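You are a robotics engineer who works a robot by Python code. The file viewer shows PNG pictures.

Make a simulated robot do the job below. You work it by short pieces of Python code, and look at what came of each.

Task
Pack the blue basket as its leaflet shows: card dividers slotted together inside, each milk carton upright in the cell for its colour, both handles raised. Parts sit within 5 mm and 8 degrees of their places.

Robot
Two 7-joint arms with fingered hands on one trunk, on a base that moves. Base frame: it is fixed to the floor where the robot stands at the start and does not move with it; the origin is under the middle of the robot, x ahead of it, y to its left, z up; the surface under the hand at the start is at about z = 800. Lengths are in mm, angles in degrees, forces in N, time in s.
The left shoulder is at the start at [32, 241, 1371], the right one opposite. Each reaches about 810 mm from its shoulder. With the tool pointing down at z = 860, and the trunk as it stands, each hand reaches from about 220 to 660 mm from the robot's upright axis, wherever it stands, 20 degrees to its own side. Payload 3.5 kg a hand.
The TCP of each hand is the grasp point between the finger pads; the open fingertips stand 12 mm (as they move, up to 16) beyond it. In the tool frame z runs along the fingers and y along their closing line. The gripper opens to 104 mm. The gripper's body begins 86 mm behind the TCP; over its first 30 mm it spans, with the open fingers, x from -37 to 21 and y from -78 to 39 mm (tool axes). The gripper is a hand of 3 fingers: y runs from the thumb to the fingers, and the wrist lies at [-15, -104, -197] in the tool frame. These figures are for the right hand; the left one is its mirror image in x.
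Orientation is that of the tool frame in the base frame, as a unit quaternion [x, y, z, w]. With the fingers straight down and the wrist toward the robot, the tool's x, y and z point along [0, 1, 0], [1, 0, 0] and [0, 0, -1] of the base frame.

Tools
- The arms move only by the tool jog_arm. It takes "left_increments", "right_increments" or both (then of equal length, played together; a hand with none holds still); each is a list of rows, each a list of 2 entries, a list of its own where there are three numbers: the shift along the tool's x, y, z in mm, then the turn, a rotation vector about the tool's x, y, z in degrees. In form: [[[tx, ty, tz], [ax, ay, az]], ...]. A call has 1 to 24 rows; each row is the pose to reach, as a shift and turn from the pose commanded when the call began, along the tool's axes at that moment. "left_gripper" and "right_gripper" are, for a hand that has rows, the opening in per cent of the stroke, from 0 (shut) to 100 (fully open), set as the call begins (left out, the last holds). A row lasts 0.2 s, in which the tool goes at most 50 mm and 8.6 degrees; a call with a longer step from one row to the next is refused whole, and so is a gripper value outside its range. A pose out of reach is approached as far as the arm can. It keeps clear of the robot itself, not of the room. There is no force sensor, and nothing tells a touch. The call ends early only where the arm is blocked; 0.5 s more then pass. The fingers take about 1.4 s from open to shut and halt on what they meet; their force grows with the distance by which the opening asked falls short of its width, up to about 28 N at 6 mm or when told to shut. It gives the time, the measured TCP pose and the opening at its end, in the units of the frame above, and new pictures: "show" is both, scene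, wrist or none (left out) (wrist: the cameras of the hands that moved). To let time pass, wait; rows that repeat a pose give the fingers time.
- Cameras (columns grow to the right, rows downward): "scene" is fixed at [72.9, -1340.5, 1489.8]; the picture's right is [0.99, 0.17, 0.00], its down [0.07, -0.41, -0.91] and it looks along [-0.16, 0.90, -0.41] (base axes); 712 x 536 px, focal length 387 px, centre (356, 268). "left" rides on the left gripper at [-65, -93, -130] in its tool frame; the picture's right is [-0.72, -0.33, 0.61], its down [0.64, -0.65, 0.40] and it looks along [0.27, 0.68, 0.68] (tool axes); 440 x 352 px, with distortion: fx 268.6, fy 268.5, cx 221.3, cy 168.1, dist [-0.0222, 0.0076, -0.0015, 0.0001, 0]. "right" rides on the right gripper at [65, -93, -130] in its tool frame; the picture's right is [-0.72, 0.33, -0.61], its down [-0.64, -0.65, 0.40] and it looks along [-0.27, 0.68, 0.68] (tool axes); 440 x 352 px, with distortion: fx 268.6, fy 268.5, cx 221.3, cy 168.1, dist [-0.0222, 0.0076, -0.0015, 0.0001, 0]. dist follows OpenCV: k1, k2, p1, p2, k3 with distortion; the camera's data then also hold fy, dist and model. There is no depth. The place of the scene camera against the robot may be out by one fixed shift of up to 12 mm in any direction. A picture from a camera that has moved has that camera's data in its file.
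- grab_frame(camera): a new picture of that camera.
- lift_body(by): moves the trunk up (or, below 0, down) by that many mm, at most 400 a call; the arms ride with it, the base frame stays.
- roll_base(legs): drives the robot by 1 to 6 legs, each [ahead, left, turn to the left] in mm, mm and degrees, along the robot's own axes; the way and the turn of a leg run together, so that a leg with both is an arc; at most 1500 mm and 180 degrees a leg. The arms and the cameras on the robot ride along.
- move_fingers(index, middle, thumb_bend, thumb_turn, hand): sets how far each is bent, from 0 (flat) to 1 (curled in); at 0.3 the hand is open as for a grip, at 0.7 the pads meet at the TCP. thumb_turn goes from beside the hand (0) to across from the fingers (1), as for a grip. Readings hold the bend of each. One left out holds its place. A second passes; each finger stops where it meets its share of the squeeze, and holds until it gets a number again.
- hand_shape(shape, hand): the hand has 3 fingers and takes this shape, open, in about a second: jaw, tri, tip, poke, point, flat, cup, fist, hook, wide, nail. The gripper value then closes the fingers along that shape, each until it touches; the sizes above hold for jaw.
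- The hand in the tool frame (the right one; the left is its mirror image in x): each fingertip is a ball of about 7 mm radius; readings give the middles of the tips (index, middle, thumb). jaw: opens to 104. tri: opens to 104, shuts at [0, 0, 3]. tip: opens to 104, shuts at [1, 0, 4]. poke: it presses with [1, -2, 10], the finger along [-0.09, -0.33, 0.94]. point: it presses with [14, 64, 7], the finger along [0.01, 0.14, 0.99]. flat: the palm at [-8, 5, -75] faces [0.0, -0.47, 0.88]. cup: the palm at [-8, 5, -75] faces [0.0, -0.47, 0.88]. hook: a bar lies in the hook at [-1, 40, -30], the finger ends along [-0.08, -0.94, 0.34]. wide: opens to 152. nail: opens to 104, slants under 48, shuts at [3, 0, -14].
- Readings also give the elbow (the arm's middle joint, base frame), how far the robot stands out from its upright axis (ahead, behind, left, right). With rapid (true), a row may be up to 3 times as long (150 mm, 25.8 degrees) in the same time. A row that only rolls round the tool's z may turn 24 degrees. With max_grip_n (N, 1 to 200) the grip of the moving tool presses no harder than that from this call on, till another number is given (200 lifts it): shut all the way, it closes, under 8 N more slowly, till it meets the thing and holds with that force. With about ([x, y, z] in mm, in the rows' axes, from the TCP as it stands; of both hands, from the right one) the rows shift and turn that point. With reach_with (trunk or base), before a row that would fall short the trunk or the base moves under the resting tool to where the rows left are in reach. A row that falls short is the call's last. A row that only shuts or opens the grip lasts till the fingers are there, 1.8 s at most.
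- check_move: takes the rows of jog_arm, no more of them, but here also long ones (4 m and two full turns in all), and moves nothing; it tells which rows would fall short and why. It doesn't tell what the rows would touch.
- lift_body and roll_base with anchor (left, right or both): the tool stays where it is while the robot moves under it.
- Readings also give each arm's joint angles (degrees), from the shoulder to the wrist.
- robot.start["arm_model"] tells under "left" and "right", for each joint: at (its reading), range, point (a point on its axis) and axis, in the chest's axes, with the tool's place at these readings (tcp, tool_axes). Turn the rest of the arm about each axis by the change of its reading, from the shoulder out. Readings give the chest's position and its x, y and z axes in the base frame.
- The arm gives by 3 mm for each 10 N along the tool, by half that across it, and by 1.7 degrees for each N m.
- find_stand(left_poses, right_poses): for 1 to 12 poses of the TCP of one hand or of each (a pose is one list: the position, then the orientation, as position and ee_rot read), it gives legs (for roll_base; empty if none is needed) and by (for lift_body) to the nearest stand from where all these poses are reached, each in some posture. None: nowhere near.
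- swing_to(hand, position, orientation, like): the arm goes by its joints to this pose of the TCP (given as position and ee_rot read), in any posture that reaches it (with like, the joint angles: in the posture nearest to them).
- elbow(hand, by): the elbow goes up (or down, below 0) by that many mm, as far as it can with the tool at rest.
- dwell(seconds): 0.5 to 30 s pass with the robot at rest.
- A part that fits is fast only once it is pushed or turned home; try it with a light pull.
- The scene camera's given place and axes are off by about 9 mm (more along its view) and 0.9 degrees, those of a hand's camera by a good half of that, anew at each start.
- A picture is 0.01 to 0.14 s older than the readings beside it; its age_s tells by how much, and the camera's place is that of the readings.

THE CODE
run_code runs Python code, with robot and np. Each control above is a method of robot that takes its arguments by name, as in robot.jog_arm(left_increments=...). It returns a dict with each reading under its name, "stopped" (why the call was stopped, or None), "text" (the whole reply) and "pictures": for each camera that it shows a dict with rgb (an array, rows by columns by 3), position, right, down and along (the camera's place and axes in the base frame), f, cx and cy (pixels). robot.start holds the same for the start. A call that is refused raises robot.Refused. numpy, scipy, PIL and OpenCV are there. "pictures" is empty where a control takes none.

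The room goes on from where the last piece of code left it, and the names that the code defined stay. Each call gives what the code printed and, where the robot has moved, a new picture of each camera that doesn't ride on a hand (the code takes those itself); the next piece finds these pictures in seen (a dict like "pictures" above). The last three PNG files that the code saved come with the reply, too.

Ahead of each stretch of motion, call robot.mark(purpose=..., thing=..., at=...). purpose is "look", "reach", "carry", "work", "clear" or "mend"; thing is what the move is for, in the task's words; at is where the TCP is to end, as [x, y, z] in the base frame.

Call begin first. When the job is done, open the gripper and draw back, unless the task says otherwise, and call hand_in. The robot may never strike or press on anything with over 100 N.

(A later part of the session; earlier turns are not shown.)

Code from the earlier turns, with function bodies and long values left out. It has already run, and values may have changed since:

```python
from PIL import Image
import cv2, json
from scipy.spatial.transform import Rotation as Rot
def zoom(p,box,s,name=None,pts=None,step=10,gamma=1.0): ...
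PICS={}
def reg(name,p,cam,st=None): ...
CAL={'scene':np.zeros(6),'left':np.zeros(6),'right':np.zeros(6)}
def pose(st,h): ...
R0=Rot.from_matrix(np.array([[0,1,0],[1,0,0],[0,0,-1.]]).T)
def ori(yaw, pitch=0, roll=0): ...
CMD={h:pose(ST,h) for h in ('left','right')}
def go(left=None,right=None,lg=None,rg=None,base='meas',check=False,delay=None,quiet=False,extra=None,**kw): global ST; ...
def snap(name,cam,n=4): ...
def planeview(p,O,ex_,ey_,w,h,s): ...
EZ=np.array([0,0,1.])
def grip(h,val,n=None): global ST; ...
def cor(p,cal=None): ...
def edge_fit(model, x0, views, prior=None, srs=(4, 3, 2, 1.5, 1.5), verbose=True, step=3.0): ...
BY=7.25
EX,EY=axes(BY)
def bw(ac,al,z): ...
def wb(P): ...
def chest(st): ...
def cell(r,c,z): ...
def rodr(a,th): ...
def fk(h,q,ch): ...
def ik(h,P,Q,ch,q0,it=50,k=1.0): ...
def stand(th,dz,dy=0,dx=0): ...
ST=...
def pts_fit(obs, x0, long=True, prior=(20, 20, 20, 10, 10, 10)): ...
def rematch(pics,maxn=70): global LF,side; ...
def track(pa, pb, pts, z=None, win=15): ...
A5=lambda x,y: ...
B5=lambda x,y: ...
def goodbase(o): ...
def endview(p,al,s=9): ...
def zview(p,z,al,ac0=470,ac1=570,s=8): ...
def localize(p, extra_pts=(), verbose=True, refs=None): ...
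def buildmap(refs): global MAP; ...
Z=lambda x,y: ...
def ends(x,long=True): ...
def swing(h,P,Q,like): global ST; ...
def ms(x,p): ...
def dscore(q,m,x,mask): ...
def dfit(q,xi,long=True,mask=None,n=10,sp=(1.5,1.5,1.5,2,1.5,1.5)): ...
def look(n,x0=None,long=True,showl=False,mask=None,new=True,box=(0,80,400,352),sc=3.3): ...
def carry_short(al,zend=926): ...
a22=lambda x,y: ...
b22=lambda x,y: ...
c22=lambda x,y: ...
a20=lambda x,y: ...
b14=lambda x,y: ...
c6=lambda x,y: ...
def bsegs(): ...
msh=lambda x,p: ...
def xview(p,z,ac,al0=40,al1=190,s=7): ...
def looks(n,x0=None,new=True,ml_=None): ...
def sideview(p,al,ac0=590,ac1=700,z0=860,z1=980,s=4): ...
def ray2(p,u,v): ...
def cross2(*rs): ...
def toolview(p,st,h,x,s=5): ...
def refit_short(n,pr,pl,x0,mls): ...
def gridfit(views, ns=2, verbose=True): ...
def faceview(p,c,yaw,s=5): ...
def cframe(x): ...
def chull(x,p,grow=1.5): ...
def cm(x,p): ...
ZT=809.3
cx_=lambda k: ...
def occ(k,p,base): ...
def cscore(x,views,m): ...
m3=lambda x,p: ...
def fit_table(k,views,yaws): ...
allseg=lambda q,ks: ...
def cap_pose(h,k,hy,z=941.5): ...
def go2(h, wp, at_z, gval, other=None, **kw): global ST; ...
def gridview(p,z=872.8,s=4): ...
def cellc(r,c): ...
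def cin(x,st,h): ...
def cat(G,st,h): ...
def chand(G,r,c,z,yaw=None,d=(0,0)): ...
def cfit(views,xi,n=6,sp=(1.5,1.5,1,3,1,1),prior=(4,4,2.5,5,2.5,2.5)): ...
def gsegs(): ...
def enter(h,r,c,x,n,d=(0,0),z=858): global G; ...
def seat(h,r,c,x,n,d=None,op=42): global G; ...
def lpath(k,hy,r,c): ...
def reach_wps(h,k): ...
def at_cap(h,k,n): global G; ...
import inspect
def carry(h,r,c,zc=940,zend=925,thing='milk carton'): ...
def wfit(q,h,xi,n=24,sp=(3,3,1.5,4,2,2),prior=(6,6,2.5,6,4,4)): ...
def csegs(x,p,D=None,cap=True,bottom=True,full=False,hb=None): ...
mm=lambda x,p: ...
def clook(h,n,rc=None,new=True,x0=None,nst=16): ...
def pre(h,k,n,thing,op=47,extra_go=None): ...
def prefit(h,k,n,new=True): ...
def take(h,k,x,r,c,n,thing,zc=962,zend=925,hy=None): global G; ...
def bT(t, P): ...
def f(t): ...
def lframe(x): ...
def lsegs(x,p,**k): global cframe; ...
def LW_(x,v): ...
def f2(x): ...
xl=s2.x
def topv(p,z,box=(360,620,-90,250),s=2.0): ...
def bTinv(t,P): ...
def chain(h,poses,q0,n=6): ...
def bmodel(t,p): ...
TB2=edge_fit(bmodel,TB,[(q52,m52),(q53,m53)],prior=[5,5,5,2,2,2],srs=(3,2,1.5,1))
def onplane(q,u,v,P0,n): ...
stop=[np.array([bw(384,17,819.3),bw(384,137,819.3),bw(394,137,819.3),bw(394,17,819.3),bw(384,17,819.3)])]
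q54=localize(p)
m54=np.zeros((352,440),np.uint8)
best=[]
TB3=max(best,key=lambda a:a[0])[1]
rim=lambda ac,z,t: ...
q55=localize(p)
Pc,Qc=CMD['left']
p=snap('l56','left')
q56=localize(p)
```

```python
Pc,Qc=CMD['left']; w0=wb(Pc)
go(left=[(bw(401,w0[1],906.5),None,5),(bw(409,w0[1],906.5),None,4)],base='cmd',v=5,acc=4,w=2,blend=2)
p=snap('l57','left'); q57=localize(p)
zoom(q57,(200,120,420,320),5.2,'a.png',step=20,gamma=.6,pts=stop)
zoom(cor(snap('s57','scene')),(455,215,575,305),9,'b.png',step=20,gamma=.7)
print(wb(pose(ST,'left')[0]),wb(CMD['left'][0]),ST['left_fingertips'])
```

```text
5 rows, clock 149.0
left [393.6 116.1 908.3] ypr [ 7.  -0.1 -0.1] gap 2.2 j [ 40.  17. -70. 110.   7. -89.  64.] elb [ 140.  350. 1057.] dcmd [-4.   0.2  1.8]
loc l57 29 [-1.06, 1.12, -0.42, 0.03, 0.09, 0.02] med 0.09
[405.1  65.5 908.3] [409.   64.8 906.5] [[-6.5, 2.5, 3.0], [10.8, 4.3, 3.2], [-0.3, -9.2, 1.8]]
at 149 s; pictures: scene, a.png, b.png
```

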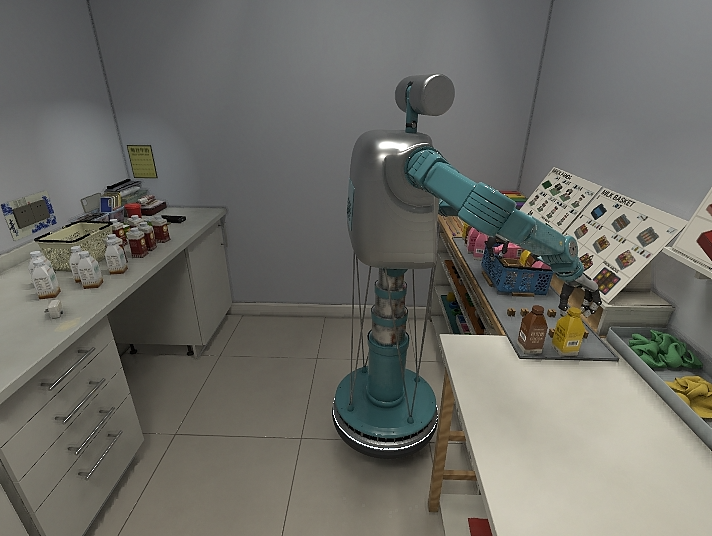

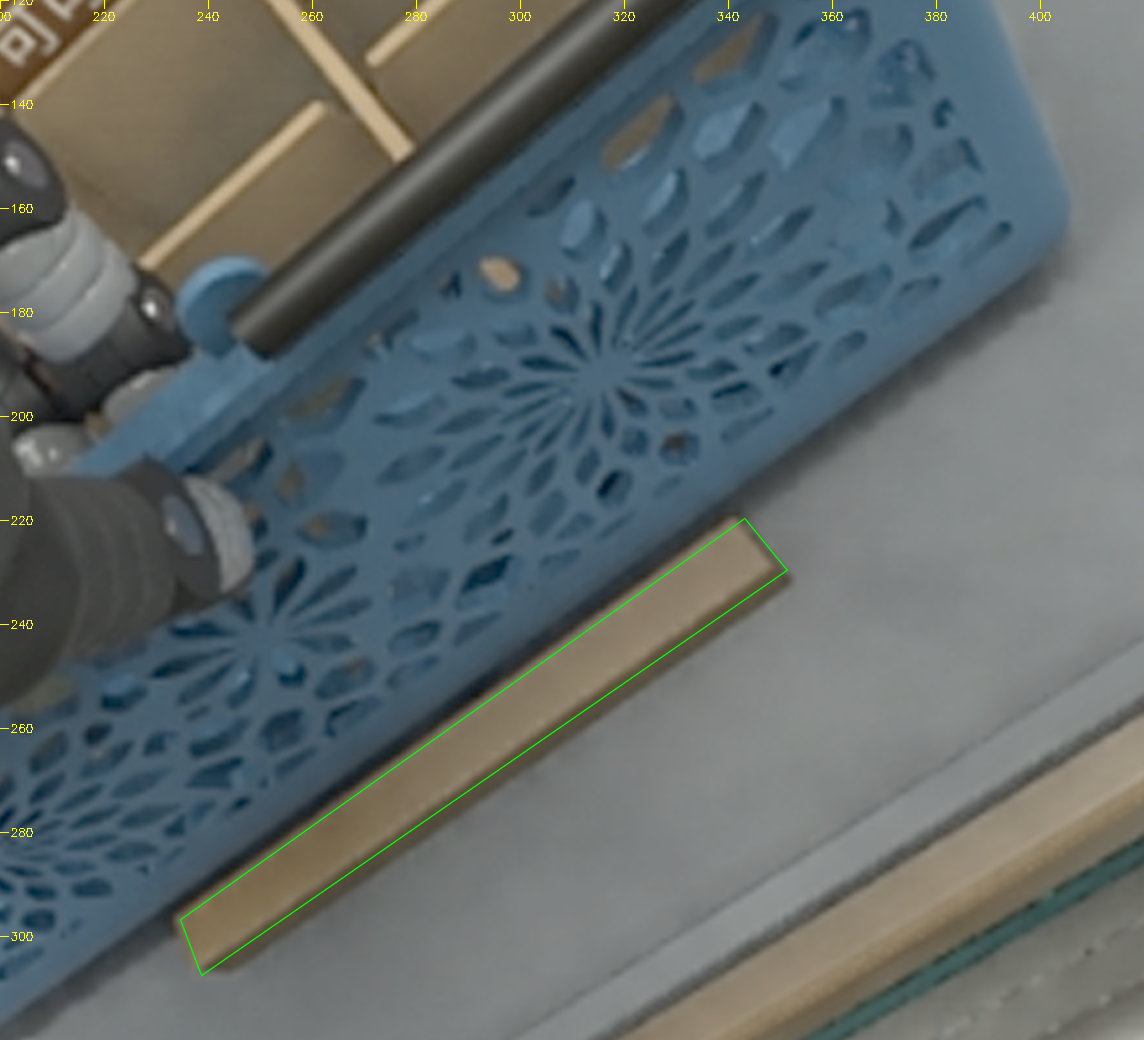

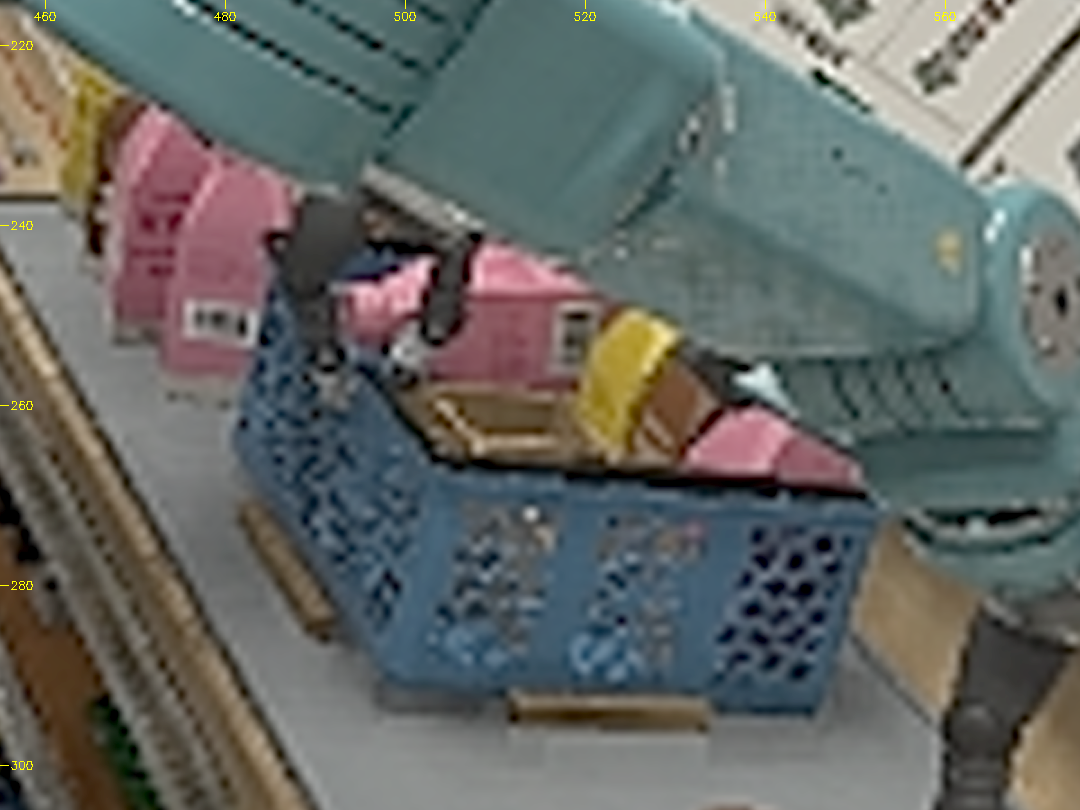

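```python
Pc,Qc=CMD['left']; w0=wb(Pc)
go(left=[(bw(405.5,w0[1],902),None,4),(bw(399.3,w0[1],896),None,4)],base='cmd',v=4,acc=4,w=2,blend=2)
p=snap('l58','left'); q58=localize(p)
TB4=edge_fit(bmodel,np.zeros(6),[(q58,None)],prior=[2,2,1,.5,.5,1],srs=(3,2,1.5,1))
zoom(q58,(0,0,440,352),2.6,'a.png',step=40,gamma=.6,pts=gsegs()+stop)
zoom(cor(snap('s58','scene')),(455,215,575,305),9,'b.png',step=20,gamma=.7)
print(wb(pose(ST,'left')[0]),wb(CMD['left'][0]),ST['left_fingertips'])
```

```text
4 rows, clock 150.3
left [388.2 115.3 896.3] ypr [ 7.1 -0.3  0. ] gap 2.2 j [ 39.  18. -72. 110.   5. -88.  66.] elb [ 136.  357. 1054.] dcmd [0.3 0.6 0.3]
loc l58 25 [-0.44, 0.29, -0.34, 0.01, 0.04, 0.01] med 0.09
fit [-2.31, -2.02, 3.86, 0.23, -1.63, 0.36] sd [0.3, 0.18, 0.19, 0.11, 0.1, 0.1] n [231] med 0.17
[399.6  65.4 896.3] [399.3  64.8 896. ] [[-6.7, 3.9, 3.2], [10.8, 4.3, 3.2], [-0.3, -9.2, 1.8]]
at 150 s; pictures: scene, a.png, b.png
```

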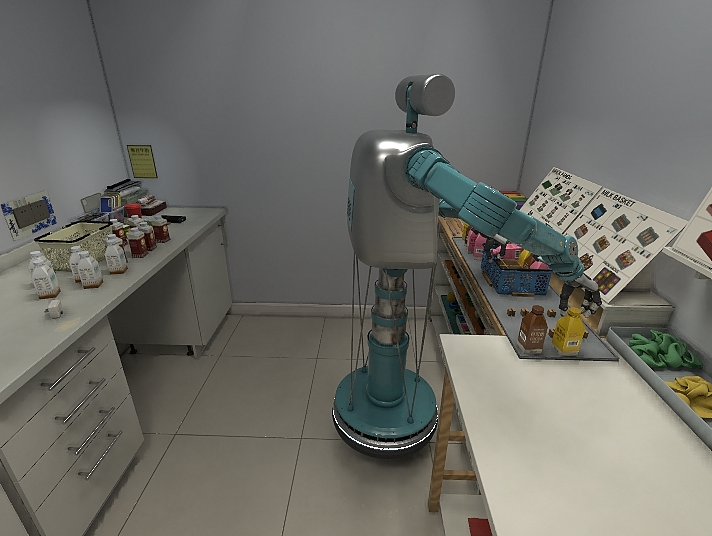

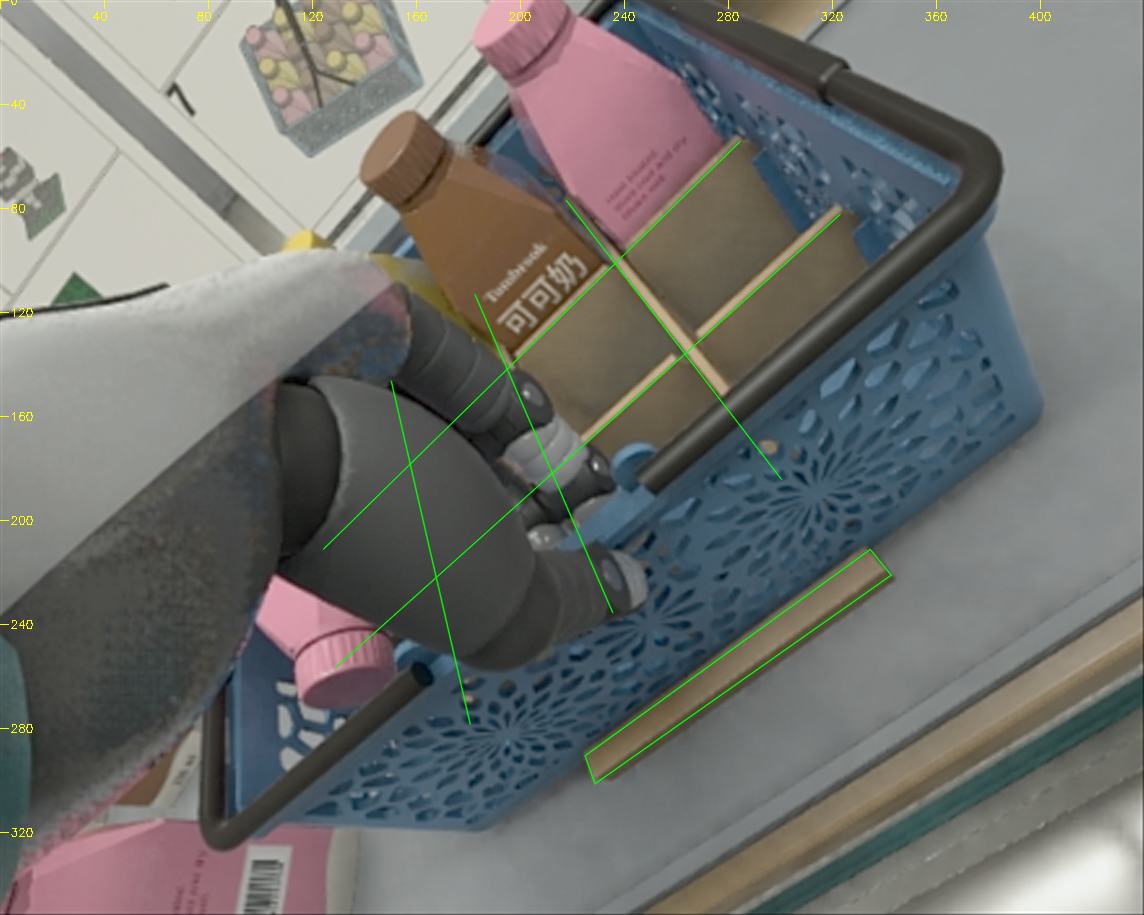

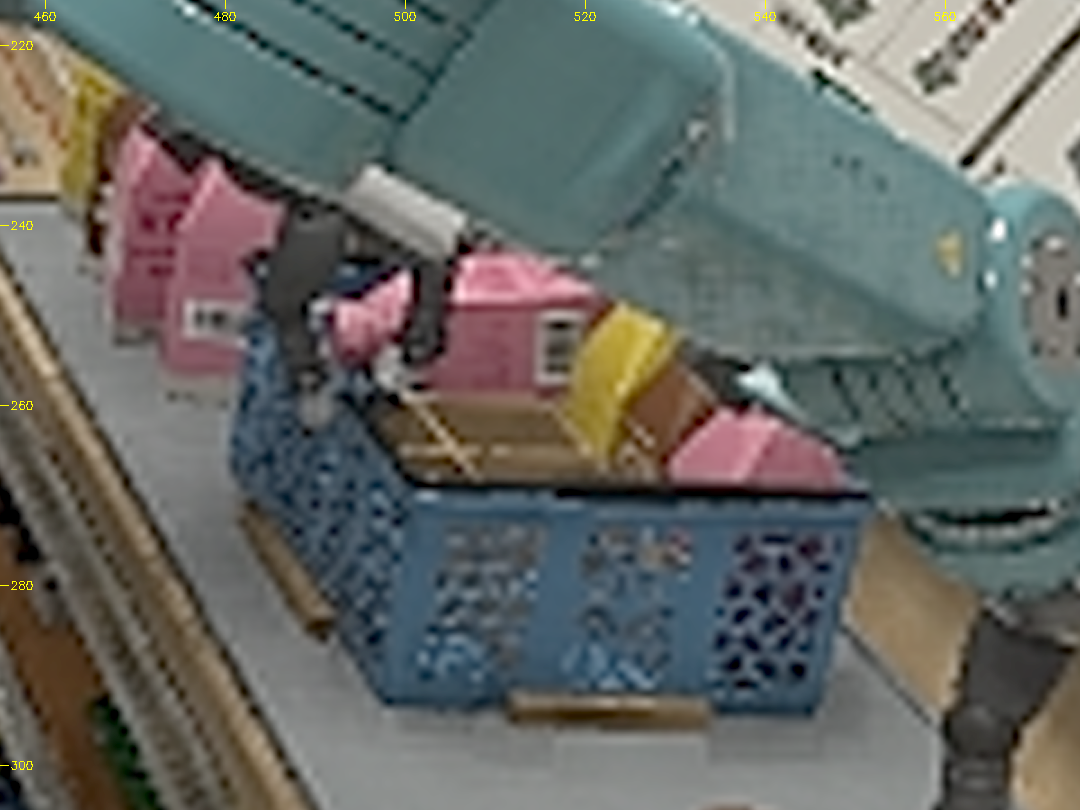

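```python
def tplane(n,x0=0,s=5):
    p=cor(PICS[n],{'left':CAL['left'],'right':CAL['right']}); st=PICS[n]['st']; P,Q=pose(st,PICS[n]['cam'])
    O=P+Q.apply([x0,-80,-90]); im=planeview(p,O,Q.apply([0,1,0]),Q.apply([0,0,1]),110,110,s); im=(255*(im/255.)**.55).astype(np.uint8)
    for y in range(-80,31,10): c=int((y+80)*s); cv2.line(im,(c,0),(c,550),(255,255,0) if y%20==0 else (120,120,0),1); cv2.putText(im,str(y),(c+2,12),0,0.4,(255,0,0),1)
    for z in range(-80,21,20): r_=int((z+90)*s); cv2.line(im,(0,r_),(550,r_),(120,120,0),1); cv2.putText(im,str(z),(2,r_-2),0,0.4,(255,0,0),1)
    print(n,st[PICS[n]['cam']+'_fingertips']); return im
print(PICS['l41'].keys())
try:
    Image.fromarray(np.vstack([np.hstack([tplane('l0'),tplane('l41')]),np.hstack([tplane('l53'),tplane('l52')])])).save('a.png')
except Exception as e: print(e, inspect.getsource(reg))
```

```text
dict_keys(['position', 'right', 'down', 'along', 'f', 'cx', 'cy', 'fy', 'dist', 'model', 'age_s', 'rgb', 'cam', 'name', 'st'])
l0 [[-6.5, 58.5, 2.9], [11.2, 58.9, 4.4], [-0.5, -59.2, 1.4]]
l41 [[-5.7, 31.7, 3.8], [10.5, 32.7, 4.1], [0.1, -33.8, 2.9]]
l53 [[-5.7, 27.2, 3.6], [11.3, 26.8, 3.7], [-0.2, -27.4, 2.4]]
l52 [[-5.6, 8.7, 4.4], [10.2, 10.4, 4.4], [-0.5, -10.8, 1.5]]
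at 150 s; pictures: a.png
```

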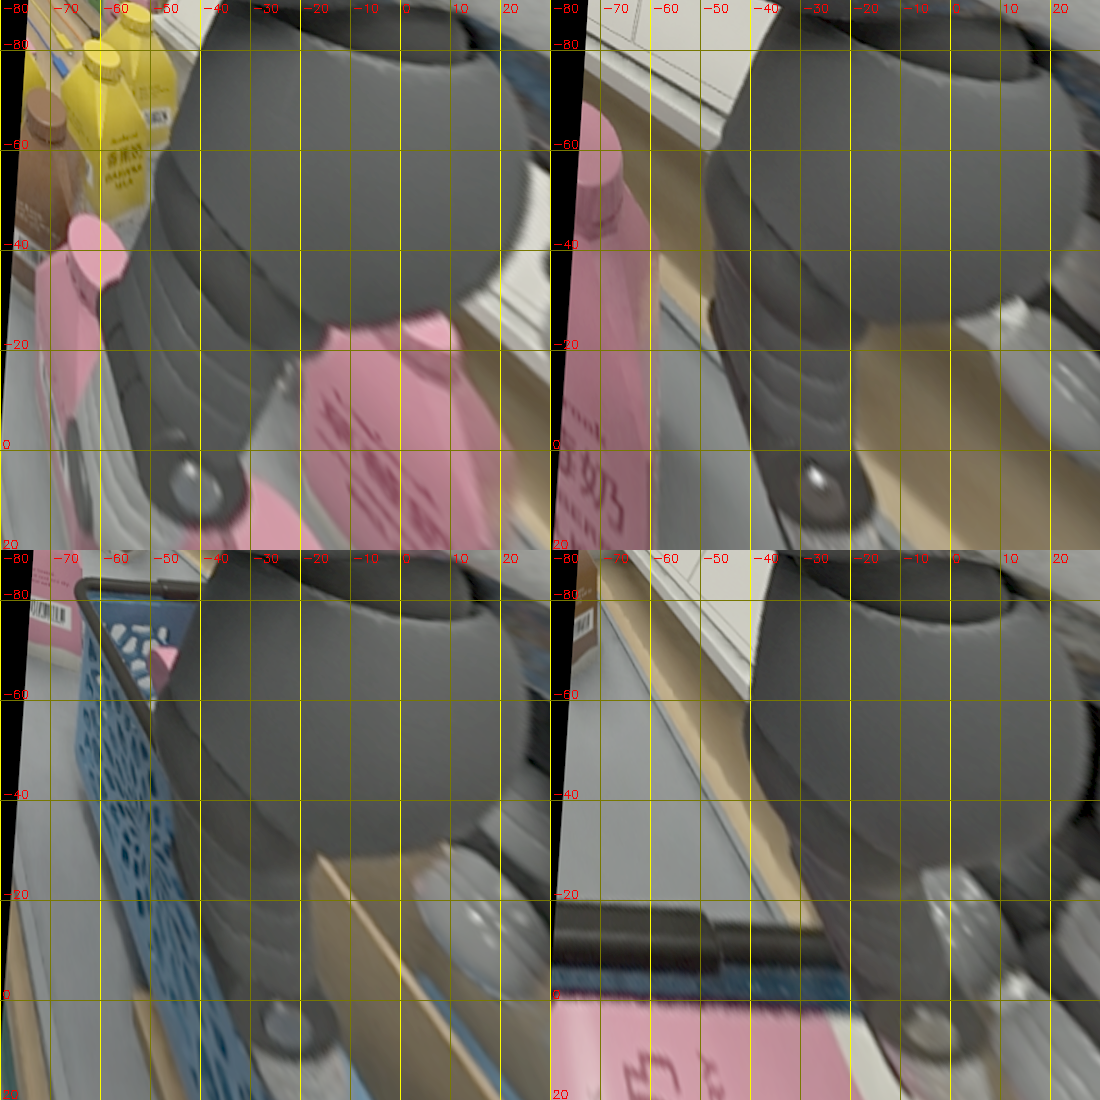

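```python
robot.mark(purpose='mend',thing='fallen pink milk carton',at=bw(437,149,907).tolist())
grip('left',36)
P,Q=pose(ST,'left')
wp=[(P+[0,0,28],None,22),(bw(408,75,958),ori(BY-12,0,3)),(bw(425,135,962),ori(BY-70,0,22)),(bw(425,151,938),ori(BY-90,0,30),22)]
go(left=wp,v=36,acc=14,check=True)
go(left=wp,v=36,acc=14,extra=None)
p=snap('l59','left'); q59=localize(p)
xl0=np.r_[bTinv(TB2,xl[:3]),xl[3:]-TB2[3:]]; print(wb(xl0[:3]),xl0[3:])
zoom(q59,(0,0,440,352),2.6,'a.png',step=40,gamma=.6,pts=gsegs()+[np.array(s_) for s_ in lsegs(xl0,q59,full=True)])
```

```text
grip left gap 35.0 [[-6.1, 24.1, 4.3], [11.0, 25.0, 3.6], [-0.3, -27.9, 3.5]] [388.5, 116.6, 896.2] 151.7 None
17 rows: every row is in reach
left fingertips at the last pose, as now bent (base frame): [[403.0, 179.0, 932.0], [417.0, 181.0, 940.0], [401.0, 232.0, 935.0]]
17 rows, clock 155.6
left [403.3 205.1 938.2] ypr [-81.7 -29.9   4.2] gap 34.8 j [ 65.  48. -88. 112.  61. -33. -40.] elb [ 113.  493. 1183.] dcmd [0.6 3.6 0.6]
loc l59 7 [-0.97, 0.94, -1.23, 0.09, 0.1, 0.0] med 0.1
[559.1 163.  904.1] [-0.2 -6.9 -3.9]
at 156 s; pictures: scene, a.png
```

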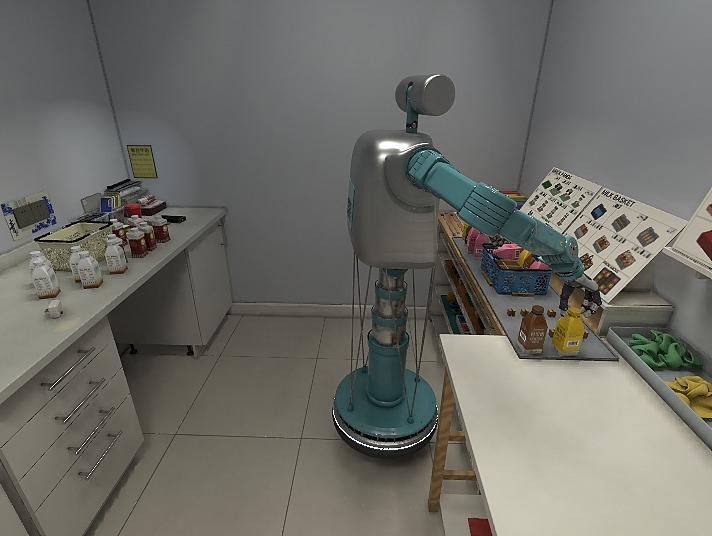

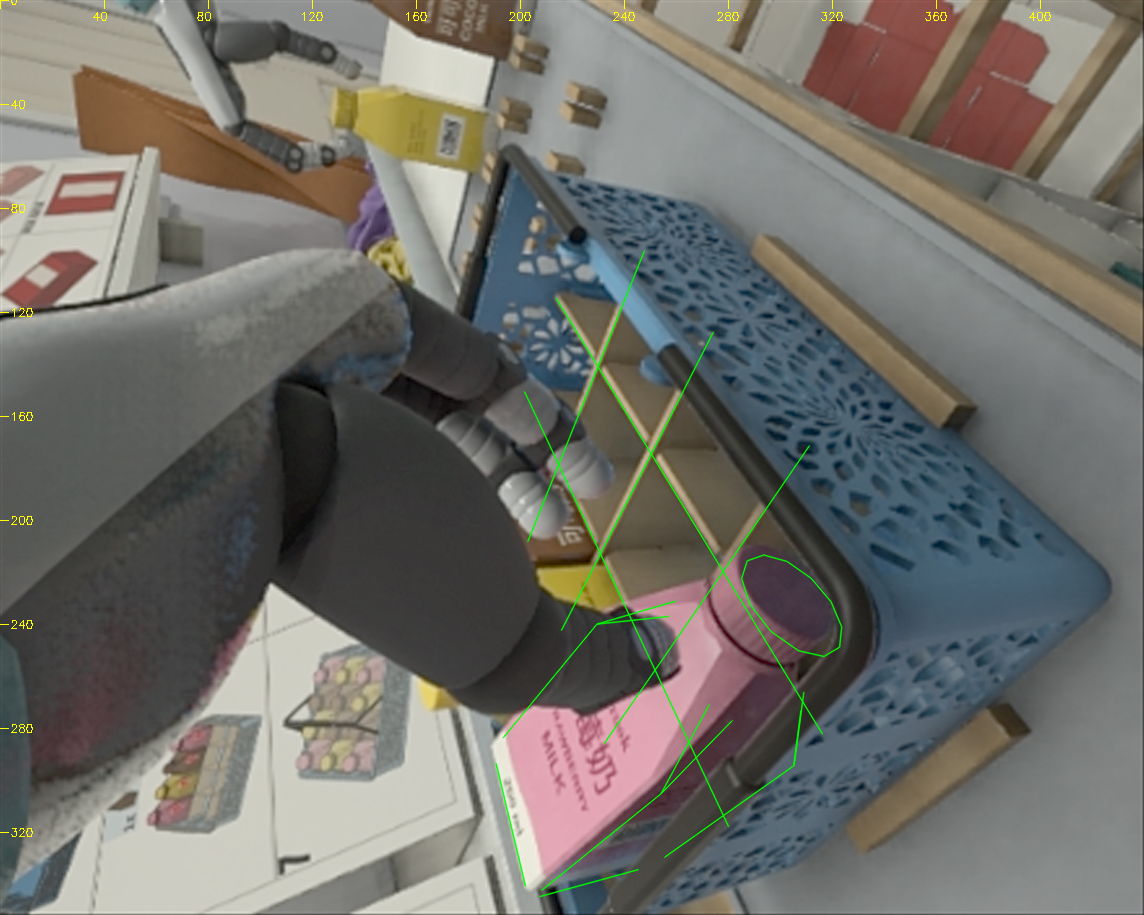

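```python
mk59=np.zeros((352,440),np.uint8); cv2.fillPoly(mk59,[np.array([(180,280),(200,278),(262,274),(266,225),(285,205),(305,210),(322,235),(310,258),(240,330),(200,350),(180,330)])],1)
mk58=np.zeros((352,440),np.uint8); cv2.fillPoly(mk58,[np.array([(96,228),(105,232),(150,250),(152,268),(128,278),(108,270),(94,245)])],1)
lm=lambda x,p:lsegs(x,p,full=True)
res=[]
rng=np.random.default_rng(0)
for i in range(12):
    x0=xl0+np.array([0,-1,0,0,0,1.])+(rng.normal(size=6)*[2,1.5,1.5,1,1,1] if i else 0)
    x_=edge_fit(lm,x0,[(q59,mk59),(q58,mk58)],prior=[4,4,4,2,3,3],srs=(5,3,2,1.5,1),verbose=False); res.append((cscore(x_,[(q59,mk59),(q58,mk58)],lm),x_))
res.sort(key=lambda a:-a[0])
for s_,x_ in res[:5]: print(s_,wb(x_[:3]),x_[3:])
xl1=res[0][1]
for v in ([0,0,0],[0,0,76],[0,25.9,76],[0,0,130],[0,25.9,0],[0,-25.9,42]): print(v,wb(LW_(xl1,v)))
zoom(q59,(170,190,350,352),6,'a.png',step=20,gamma=.6,pts=[np.array(s_) for s_ in lm(xl1,q59)])
zoom(q58,(70,200,190,320),6,'b.png',step=20,gamma=.6,pts=[np.array(s_) for s_ in lm(xl1,q58)])
```

```text
103 [559.4 160.9 904.4] [-0.7 -7.6 -2.9]
103 [559.4 160.9 904.4] [-0.6 -7.6 -2.9]
103 [559.4 160.9 904.4] [-0.7 -7.6 -2.9]
103 [559.4 160.9 904.4] [-0.7 -7.6 -2.9]
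103 [559.4 160.9 904.4] [-0.7 -7.6 -2.9]
[0, 0, 0] [559.4 160.9 904.4]
[0, 0, 76] [484.2 164.7 894.4]
[0, 25.9, 76] [485.5 190.6 894.2]
[0, 0, 130] [430.7 167.4 887.3]
[0, 25.9, 0] [560.8 186.8 904.2]
[0, -25.9, 42] [516.5 137.2 899.1]
at 156 s; pictures: a.png, b.png
```

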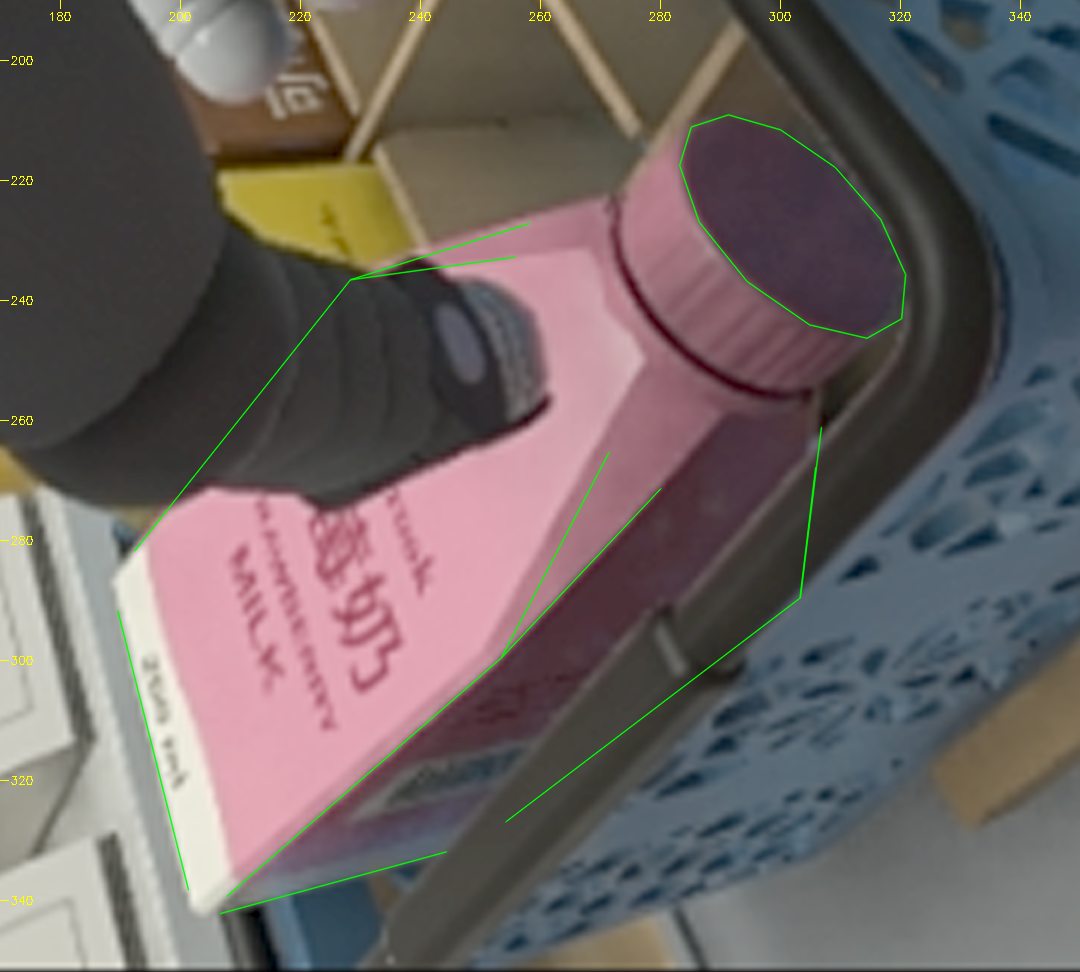

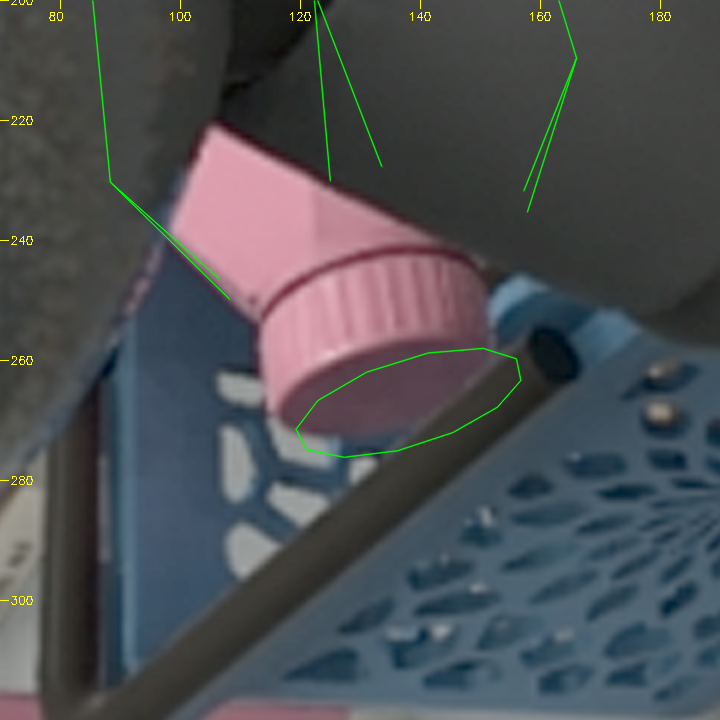

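```python
Qk=Rot.from_euler('z',BY-90-2.9,degrees=True)*R0
Qk=Rot.from_rotvec(np.radians(-22*1.0)*np.array(-EX)*-1)*ori(BY-90-2.9,0,14)
zt=Qk.apply([0,0,1.]); 
if wb(zt)[1]<0: Qk=Rot.from_rotvec(np.radians(22)*EX)*ori(BY-90-2.9,0,14)
print('tool axes (basket)',wb(Qk.apply(np.eye(3))).round(2).tolist())
Ck=LW_(xl1,[0,0,127.5]); Pk=Ck+Qk.apply([0,3,-6.5])
for nm,t in zip(('index','middle','thumb'),ST['left_fingertips']): print(nm,wb(Pk+Qk.apply(t)))
wp=[(Pk-Qk.apply([0,0,32]),Qk,20),(Pk-Qk.apply([0,0,13]),Qk,12)]
go(left=wp,v=24,acc=12,check=True)
go(left=wp,v=24,acc=12)
p=snap('l60','left'); q60=localize(p)
zoom(q60,(140,100,440,352),3.8,'a.png',step=20,gamma=.6,pts=gsegs()+[np.array(s_) for s_ in lm(xl1,q60)])
```

```text
tool axes (basket) [[0.97, -0.14, 0.21], [-0.05, -0.93, -0.37], [0.24, 0.35, -0.9]]
index [425.4 142.2 878.2]
middle [441.8 138.2 880.4]
thumb [434.  188.3 899.9]
7 rows: every row is in reach
left fingertips at the last pose, as now bent (base frame): [[401.0, 188.0, 890.0], [417.0, 187.0, 893.0], [403.0, 235.0, 911.0]]
7 rows, clock 157.4
left [404.6 208.2 903.2] ypr [-86.3 -11.2  22.8] gap 34.8 j [ 73.  30. -93.  97.  69. -60. -38.] elb [ 192.  431. 1188.] dcmd [ 0.3  1.6 -0.3]
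localize: too few 0
at 157 s; pictures: scene, a.png
```

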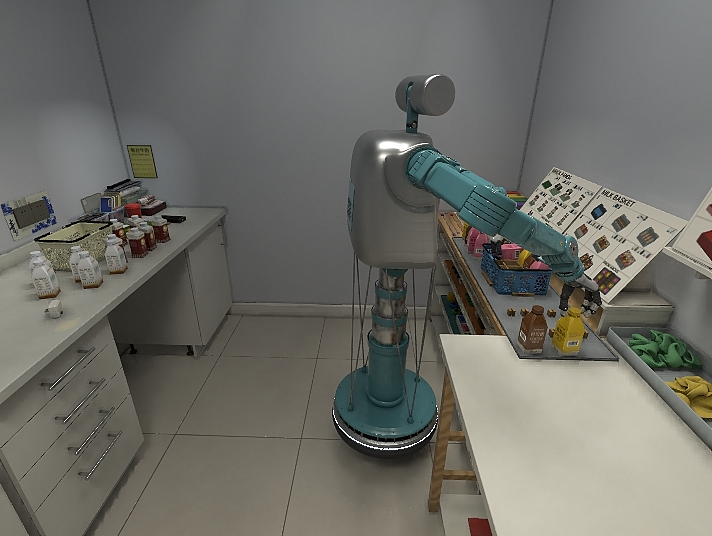

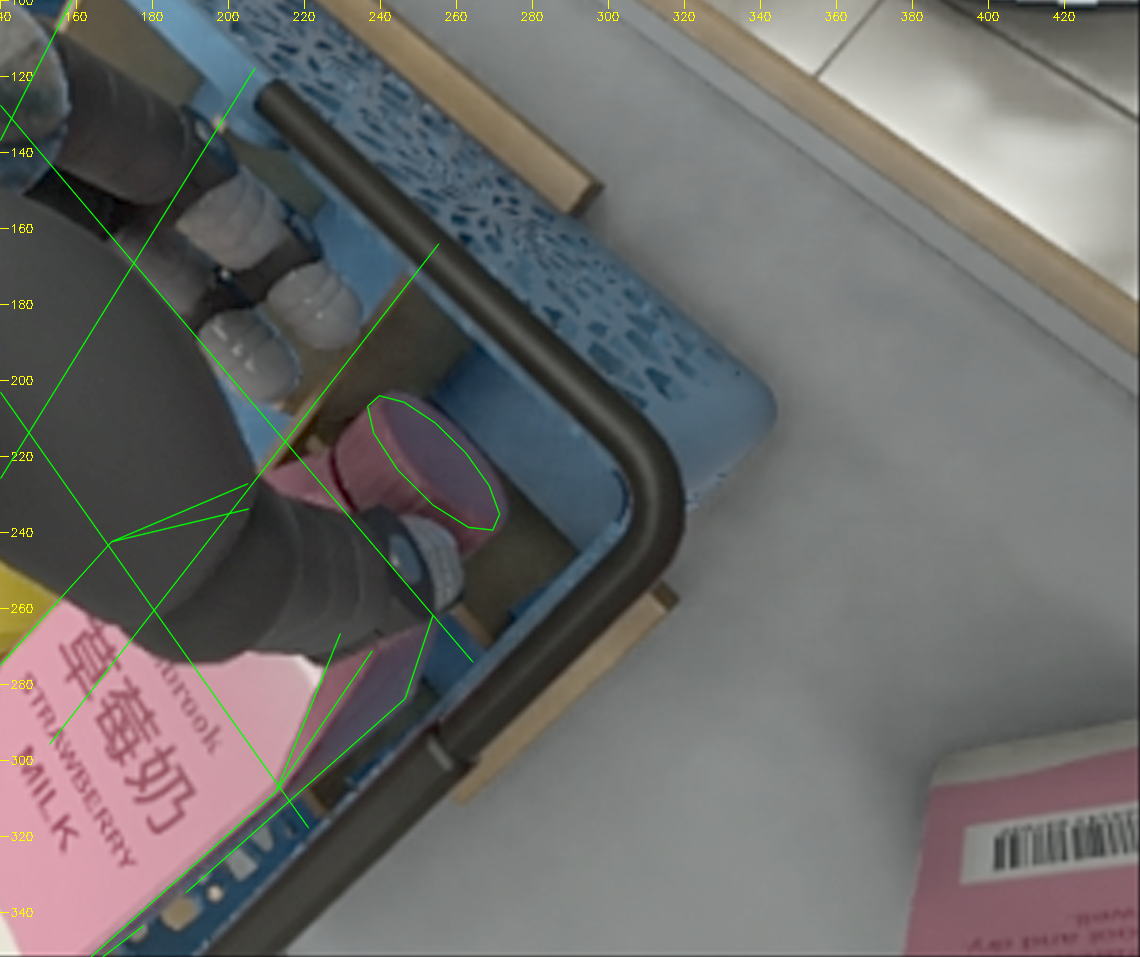

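```python
go(left=[(Pk-0.8*EX,Qk,8)],v=8,acc=8)
grip('left',0,14)
P,Q=pose(ST,'left'); c0,Qc0=lframe(xl1); GK=(Q.inv().apply(c0-P),Q.inv()*Qc0)
def handfor_l(cap,pitch,yaw):
    Qc=Rot.from_rotvec(np.radians(yaw)*EZ)*Rot.from_rotvec(np.radians(pitch)*EY)*Rot.from_matrix(np.array([EZ,EY,-EX]).T)
    c=cap-Qc.apply([0,0,130]); Qh=Qc*GK[1].inv(); return c-Qh.apply(GK[0]),Qh
if 20<ST['left_finger_gap']<40 or True:
    wp=[handfor_l(bw(430,167,902),2.0,-2.9)+(8,),handfor_l(bw(421,148,903),2.2,8)+(10,),handfor_l(bw(419,137,900),0.6,14.5)+(8,)]
    print([wb(w_[0]) for w_ in wp],ST['left_finger_gap'])
p=snap('l61','left'); q61=localize(p)
zoom(q61,(140,100,440,352),3.8,'a.png',step=20,gamma=.6,pts=gsegs()+[np.array(s_) for s_ in lm(xl1,q61)])
go(left=wp,v=10,acc=8,w=4,check=True)
```

```text
3 rows, clock 158.3
left [406.3 216.5 892.6] ypr [-86.3 -11.2  22.8] gap 34.8 j [ 72.  31. -94.  95.  69. -59. -40.] elb [ 191.  436. 1184.] dcmd [-0.2  2.9 -0. ]
grip left gap 25.9 [[-6.7, 19.6, 4.0], [11.0, 19.0, 4.1], [-0.5, -20.9, 3.6]] [406.3, 216.4, 893.0] 159.5 None
[array([430.6, 162.9, 907.6]), array([422.4, 144.1, 908.6]), array([420.6, 133.2, 905.7])] 25.9
localize: too few 0
9 rows: every row is in reach
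left fingertips at the last pose, as now bent (base frame): [[400.0, 168.0, 895.0], [417.0, 173.0, 896.0], [394.0, 205.0, 911.0]]
at 160 s; pictures: scene, a.png
```

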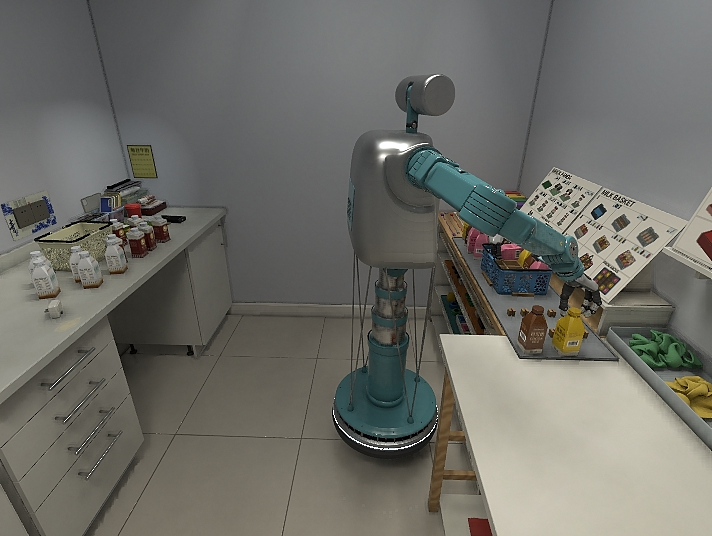

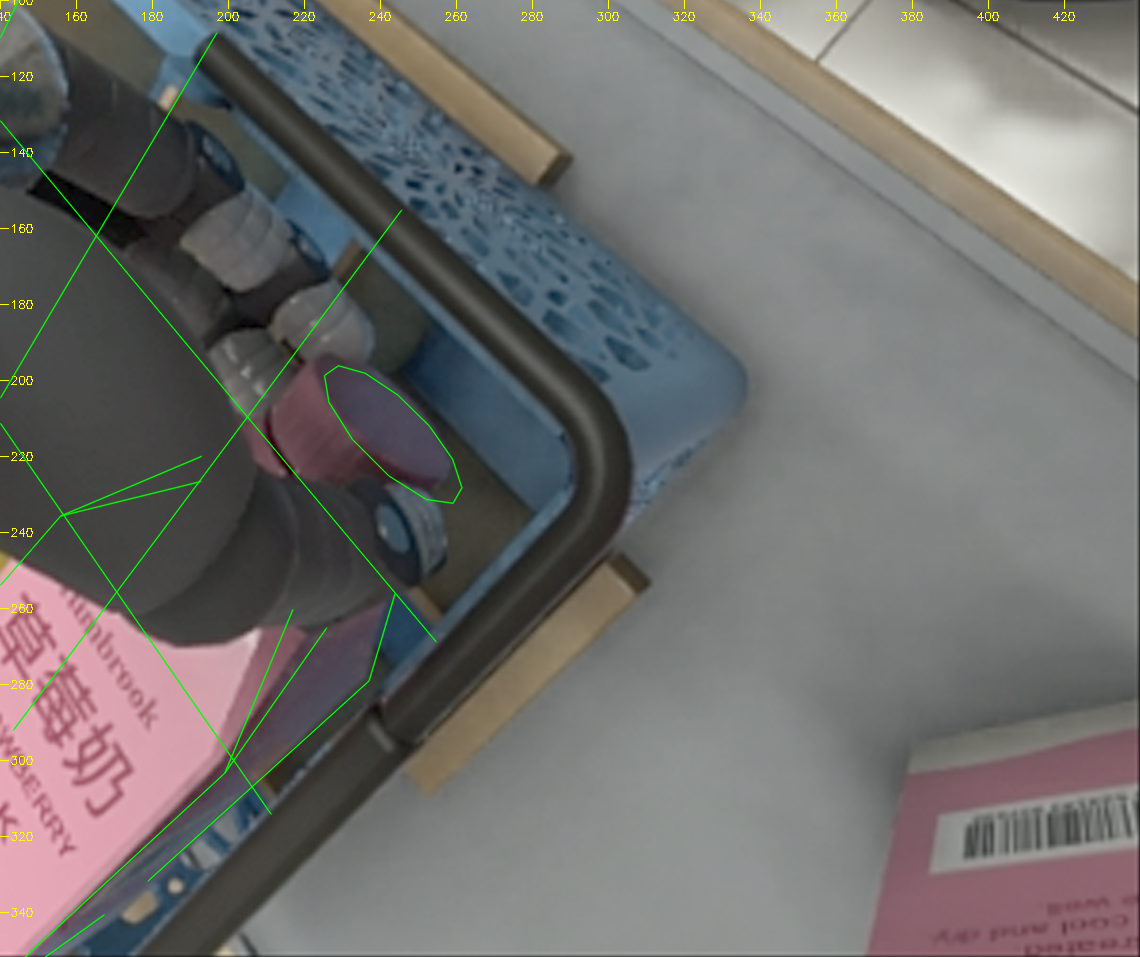

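```python
go(left=wp,v=10,acc=8,w=4,blend=6)
p=snap('l62','left'); q62=localize(p)
P,Q=pose(ST,'left'); cpred=P+Q.apply(GK[0]); Qp_=Q*GK[1]
def lparam(c,Qc):
    rv=(Qc*Rot.from_matrix(np.array([EZ,EY,-EX]).T).inv()).as_rotvec(degrees=True); return np.r_[c,wb(rv)]
xl2=lparam(cpred,Qp_); print(wb(xl2[:3]),xl2[3:],ST['left_finger_gap'])
zoom(q62,(0,0,440,352),2.6,'a.png',step=40,gamma=.6,pts=gsegs()+[np.array(s_) for s_ in lm(xl2,q62)])
zoom(cor(snap('s62','scene')),(455,215,575,305),9,'b.png',step=20,gamma=.7)
```

```text
9 rows, clock 161.6
left [400.8 184.4 906.2] ypr [-73.1   3.2  21.9] gap 23.9 j [ 74.  25. -93.  91.  73. -64. -21.] elb [ 213.  408. 1190.] dcmd [0.1 1.8 0.7]
localize: too few 0
[544.9 169.2 898.7] [-0.5  0.8 14.8] 23.9
at 162 s; pictures: scene, a.png, b.png
```

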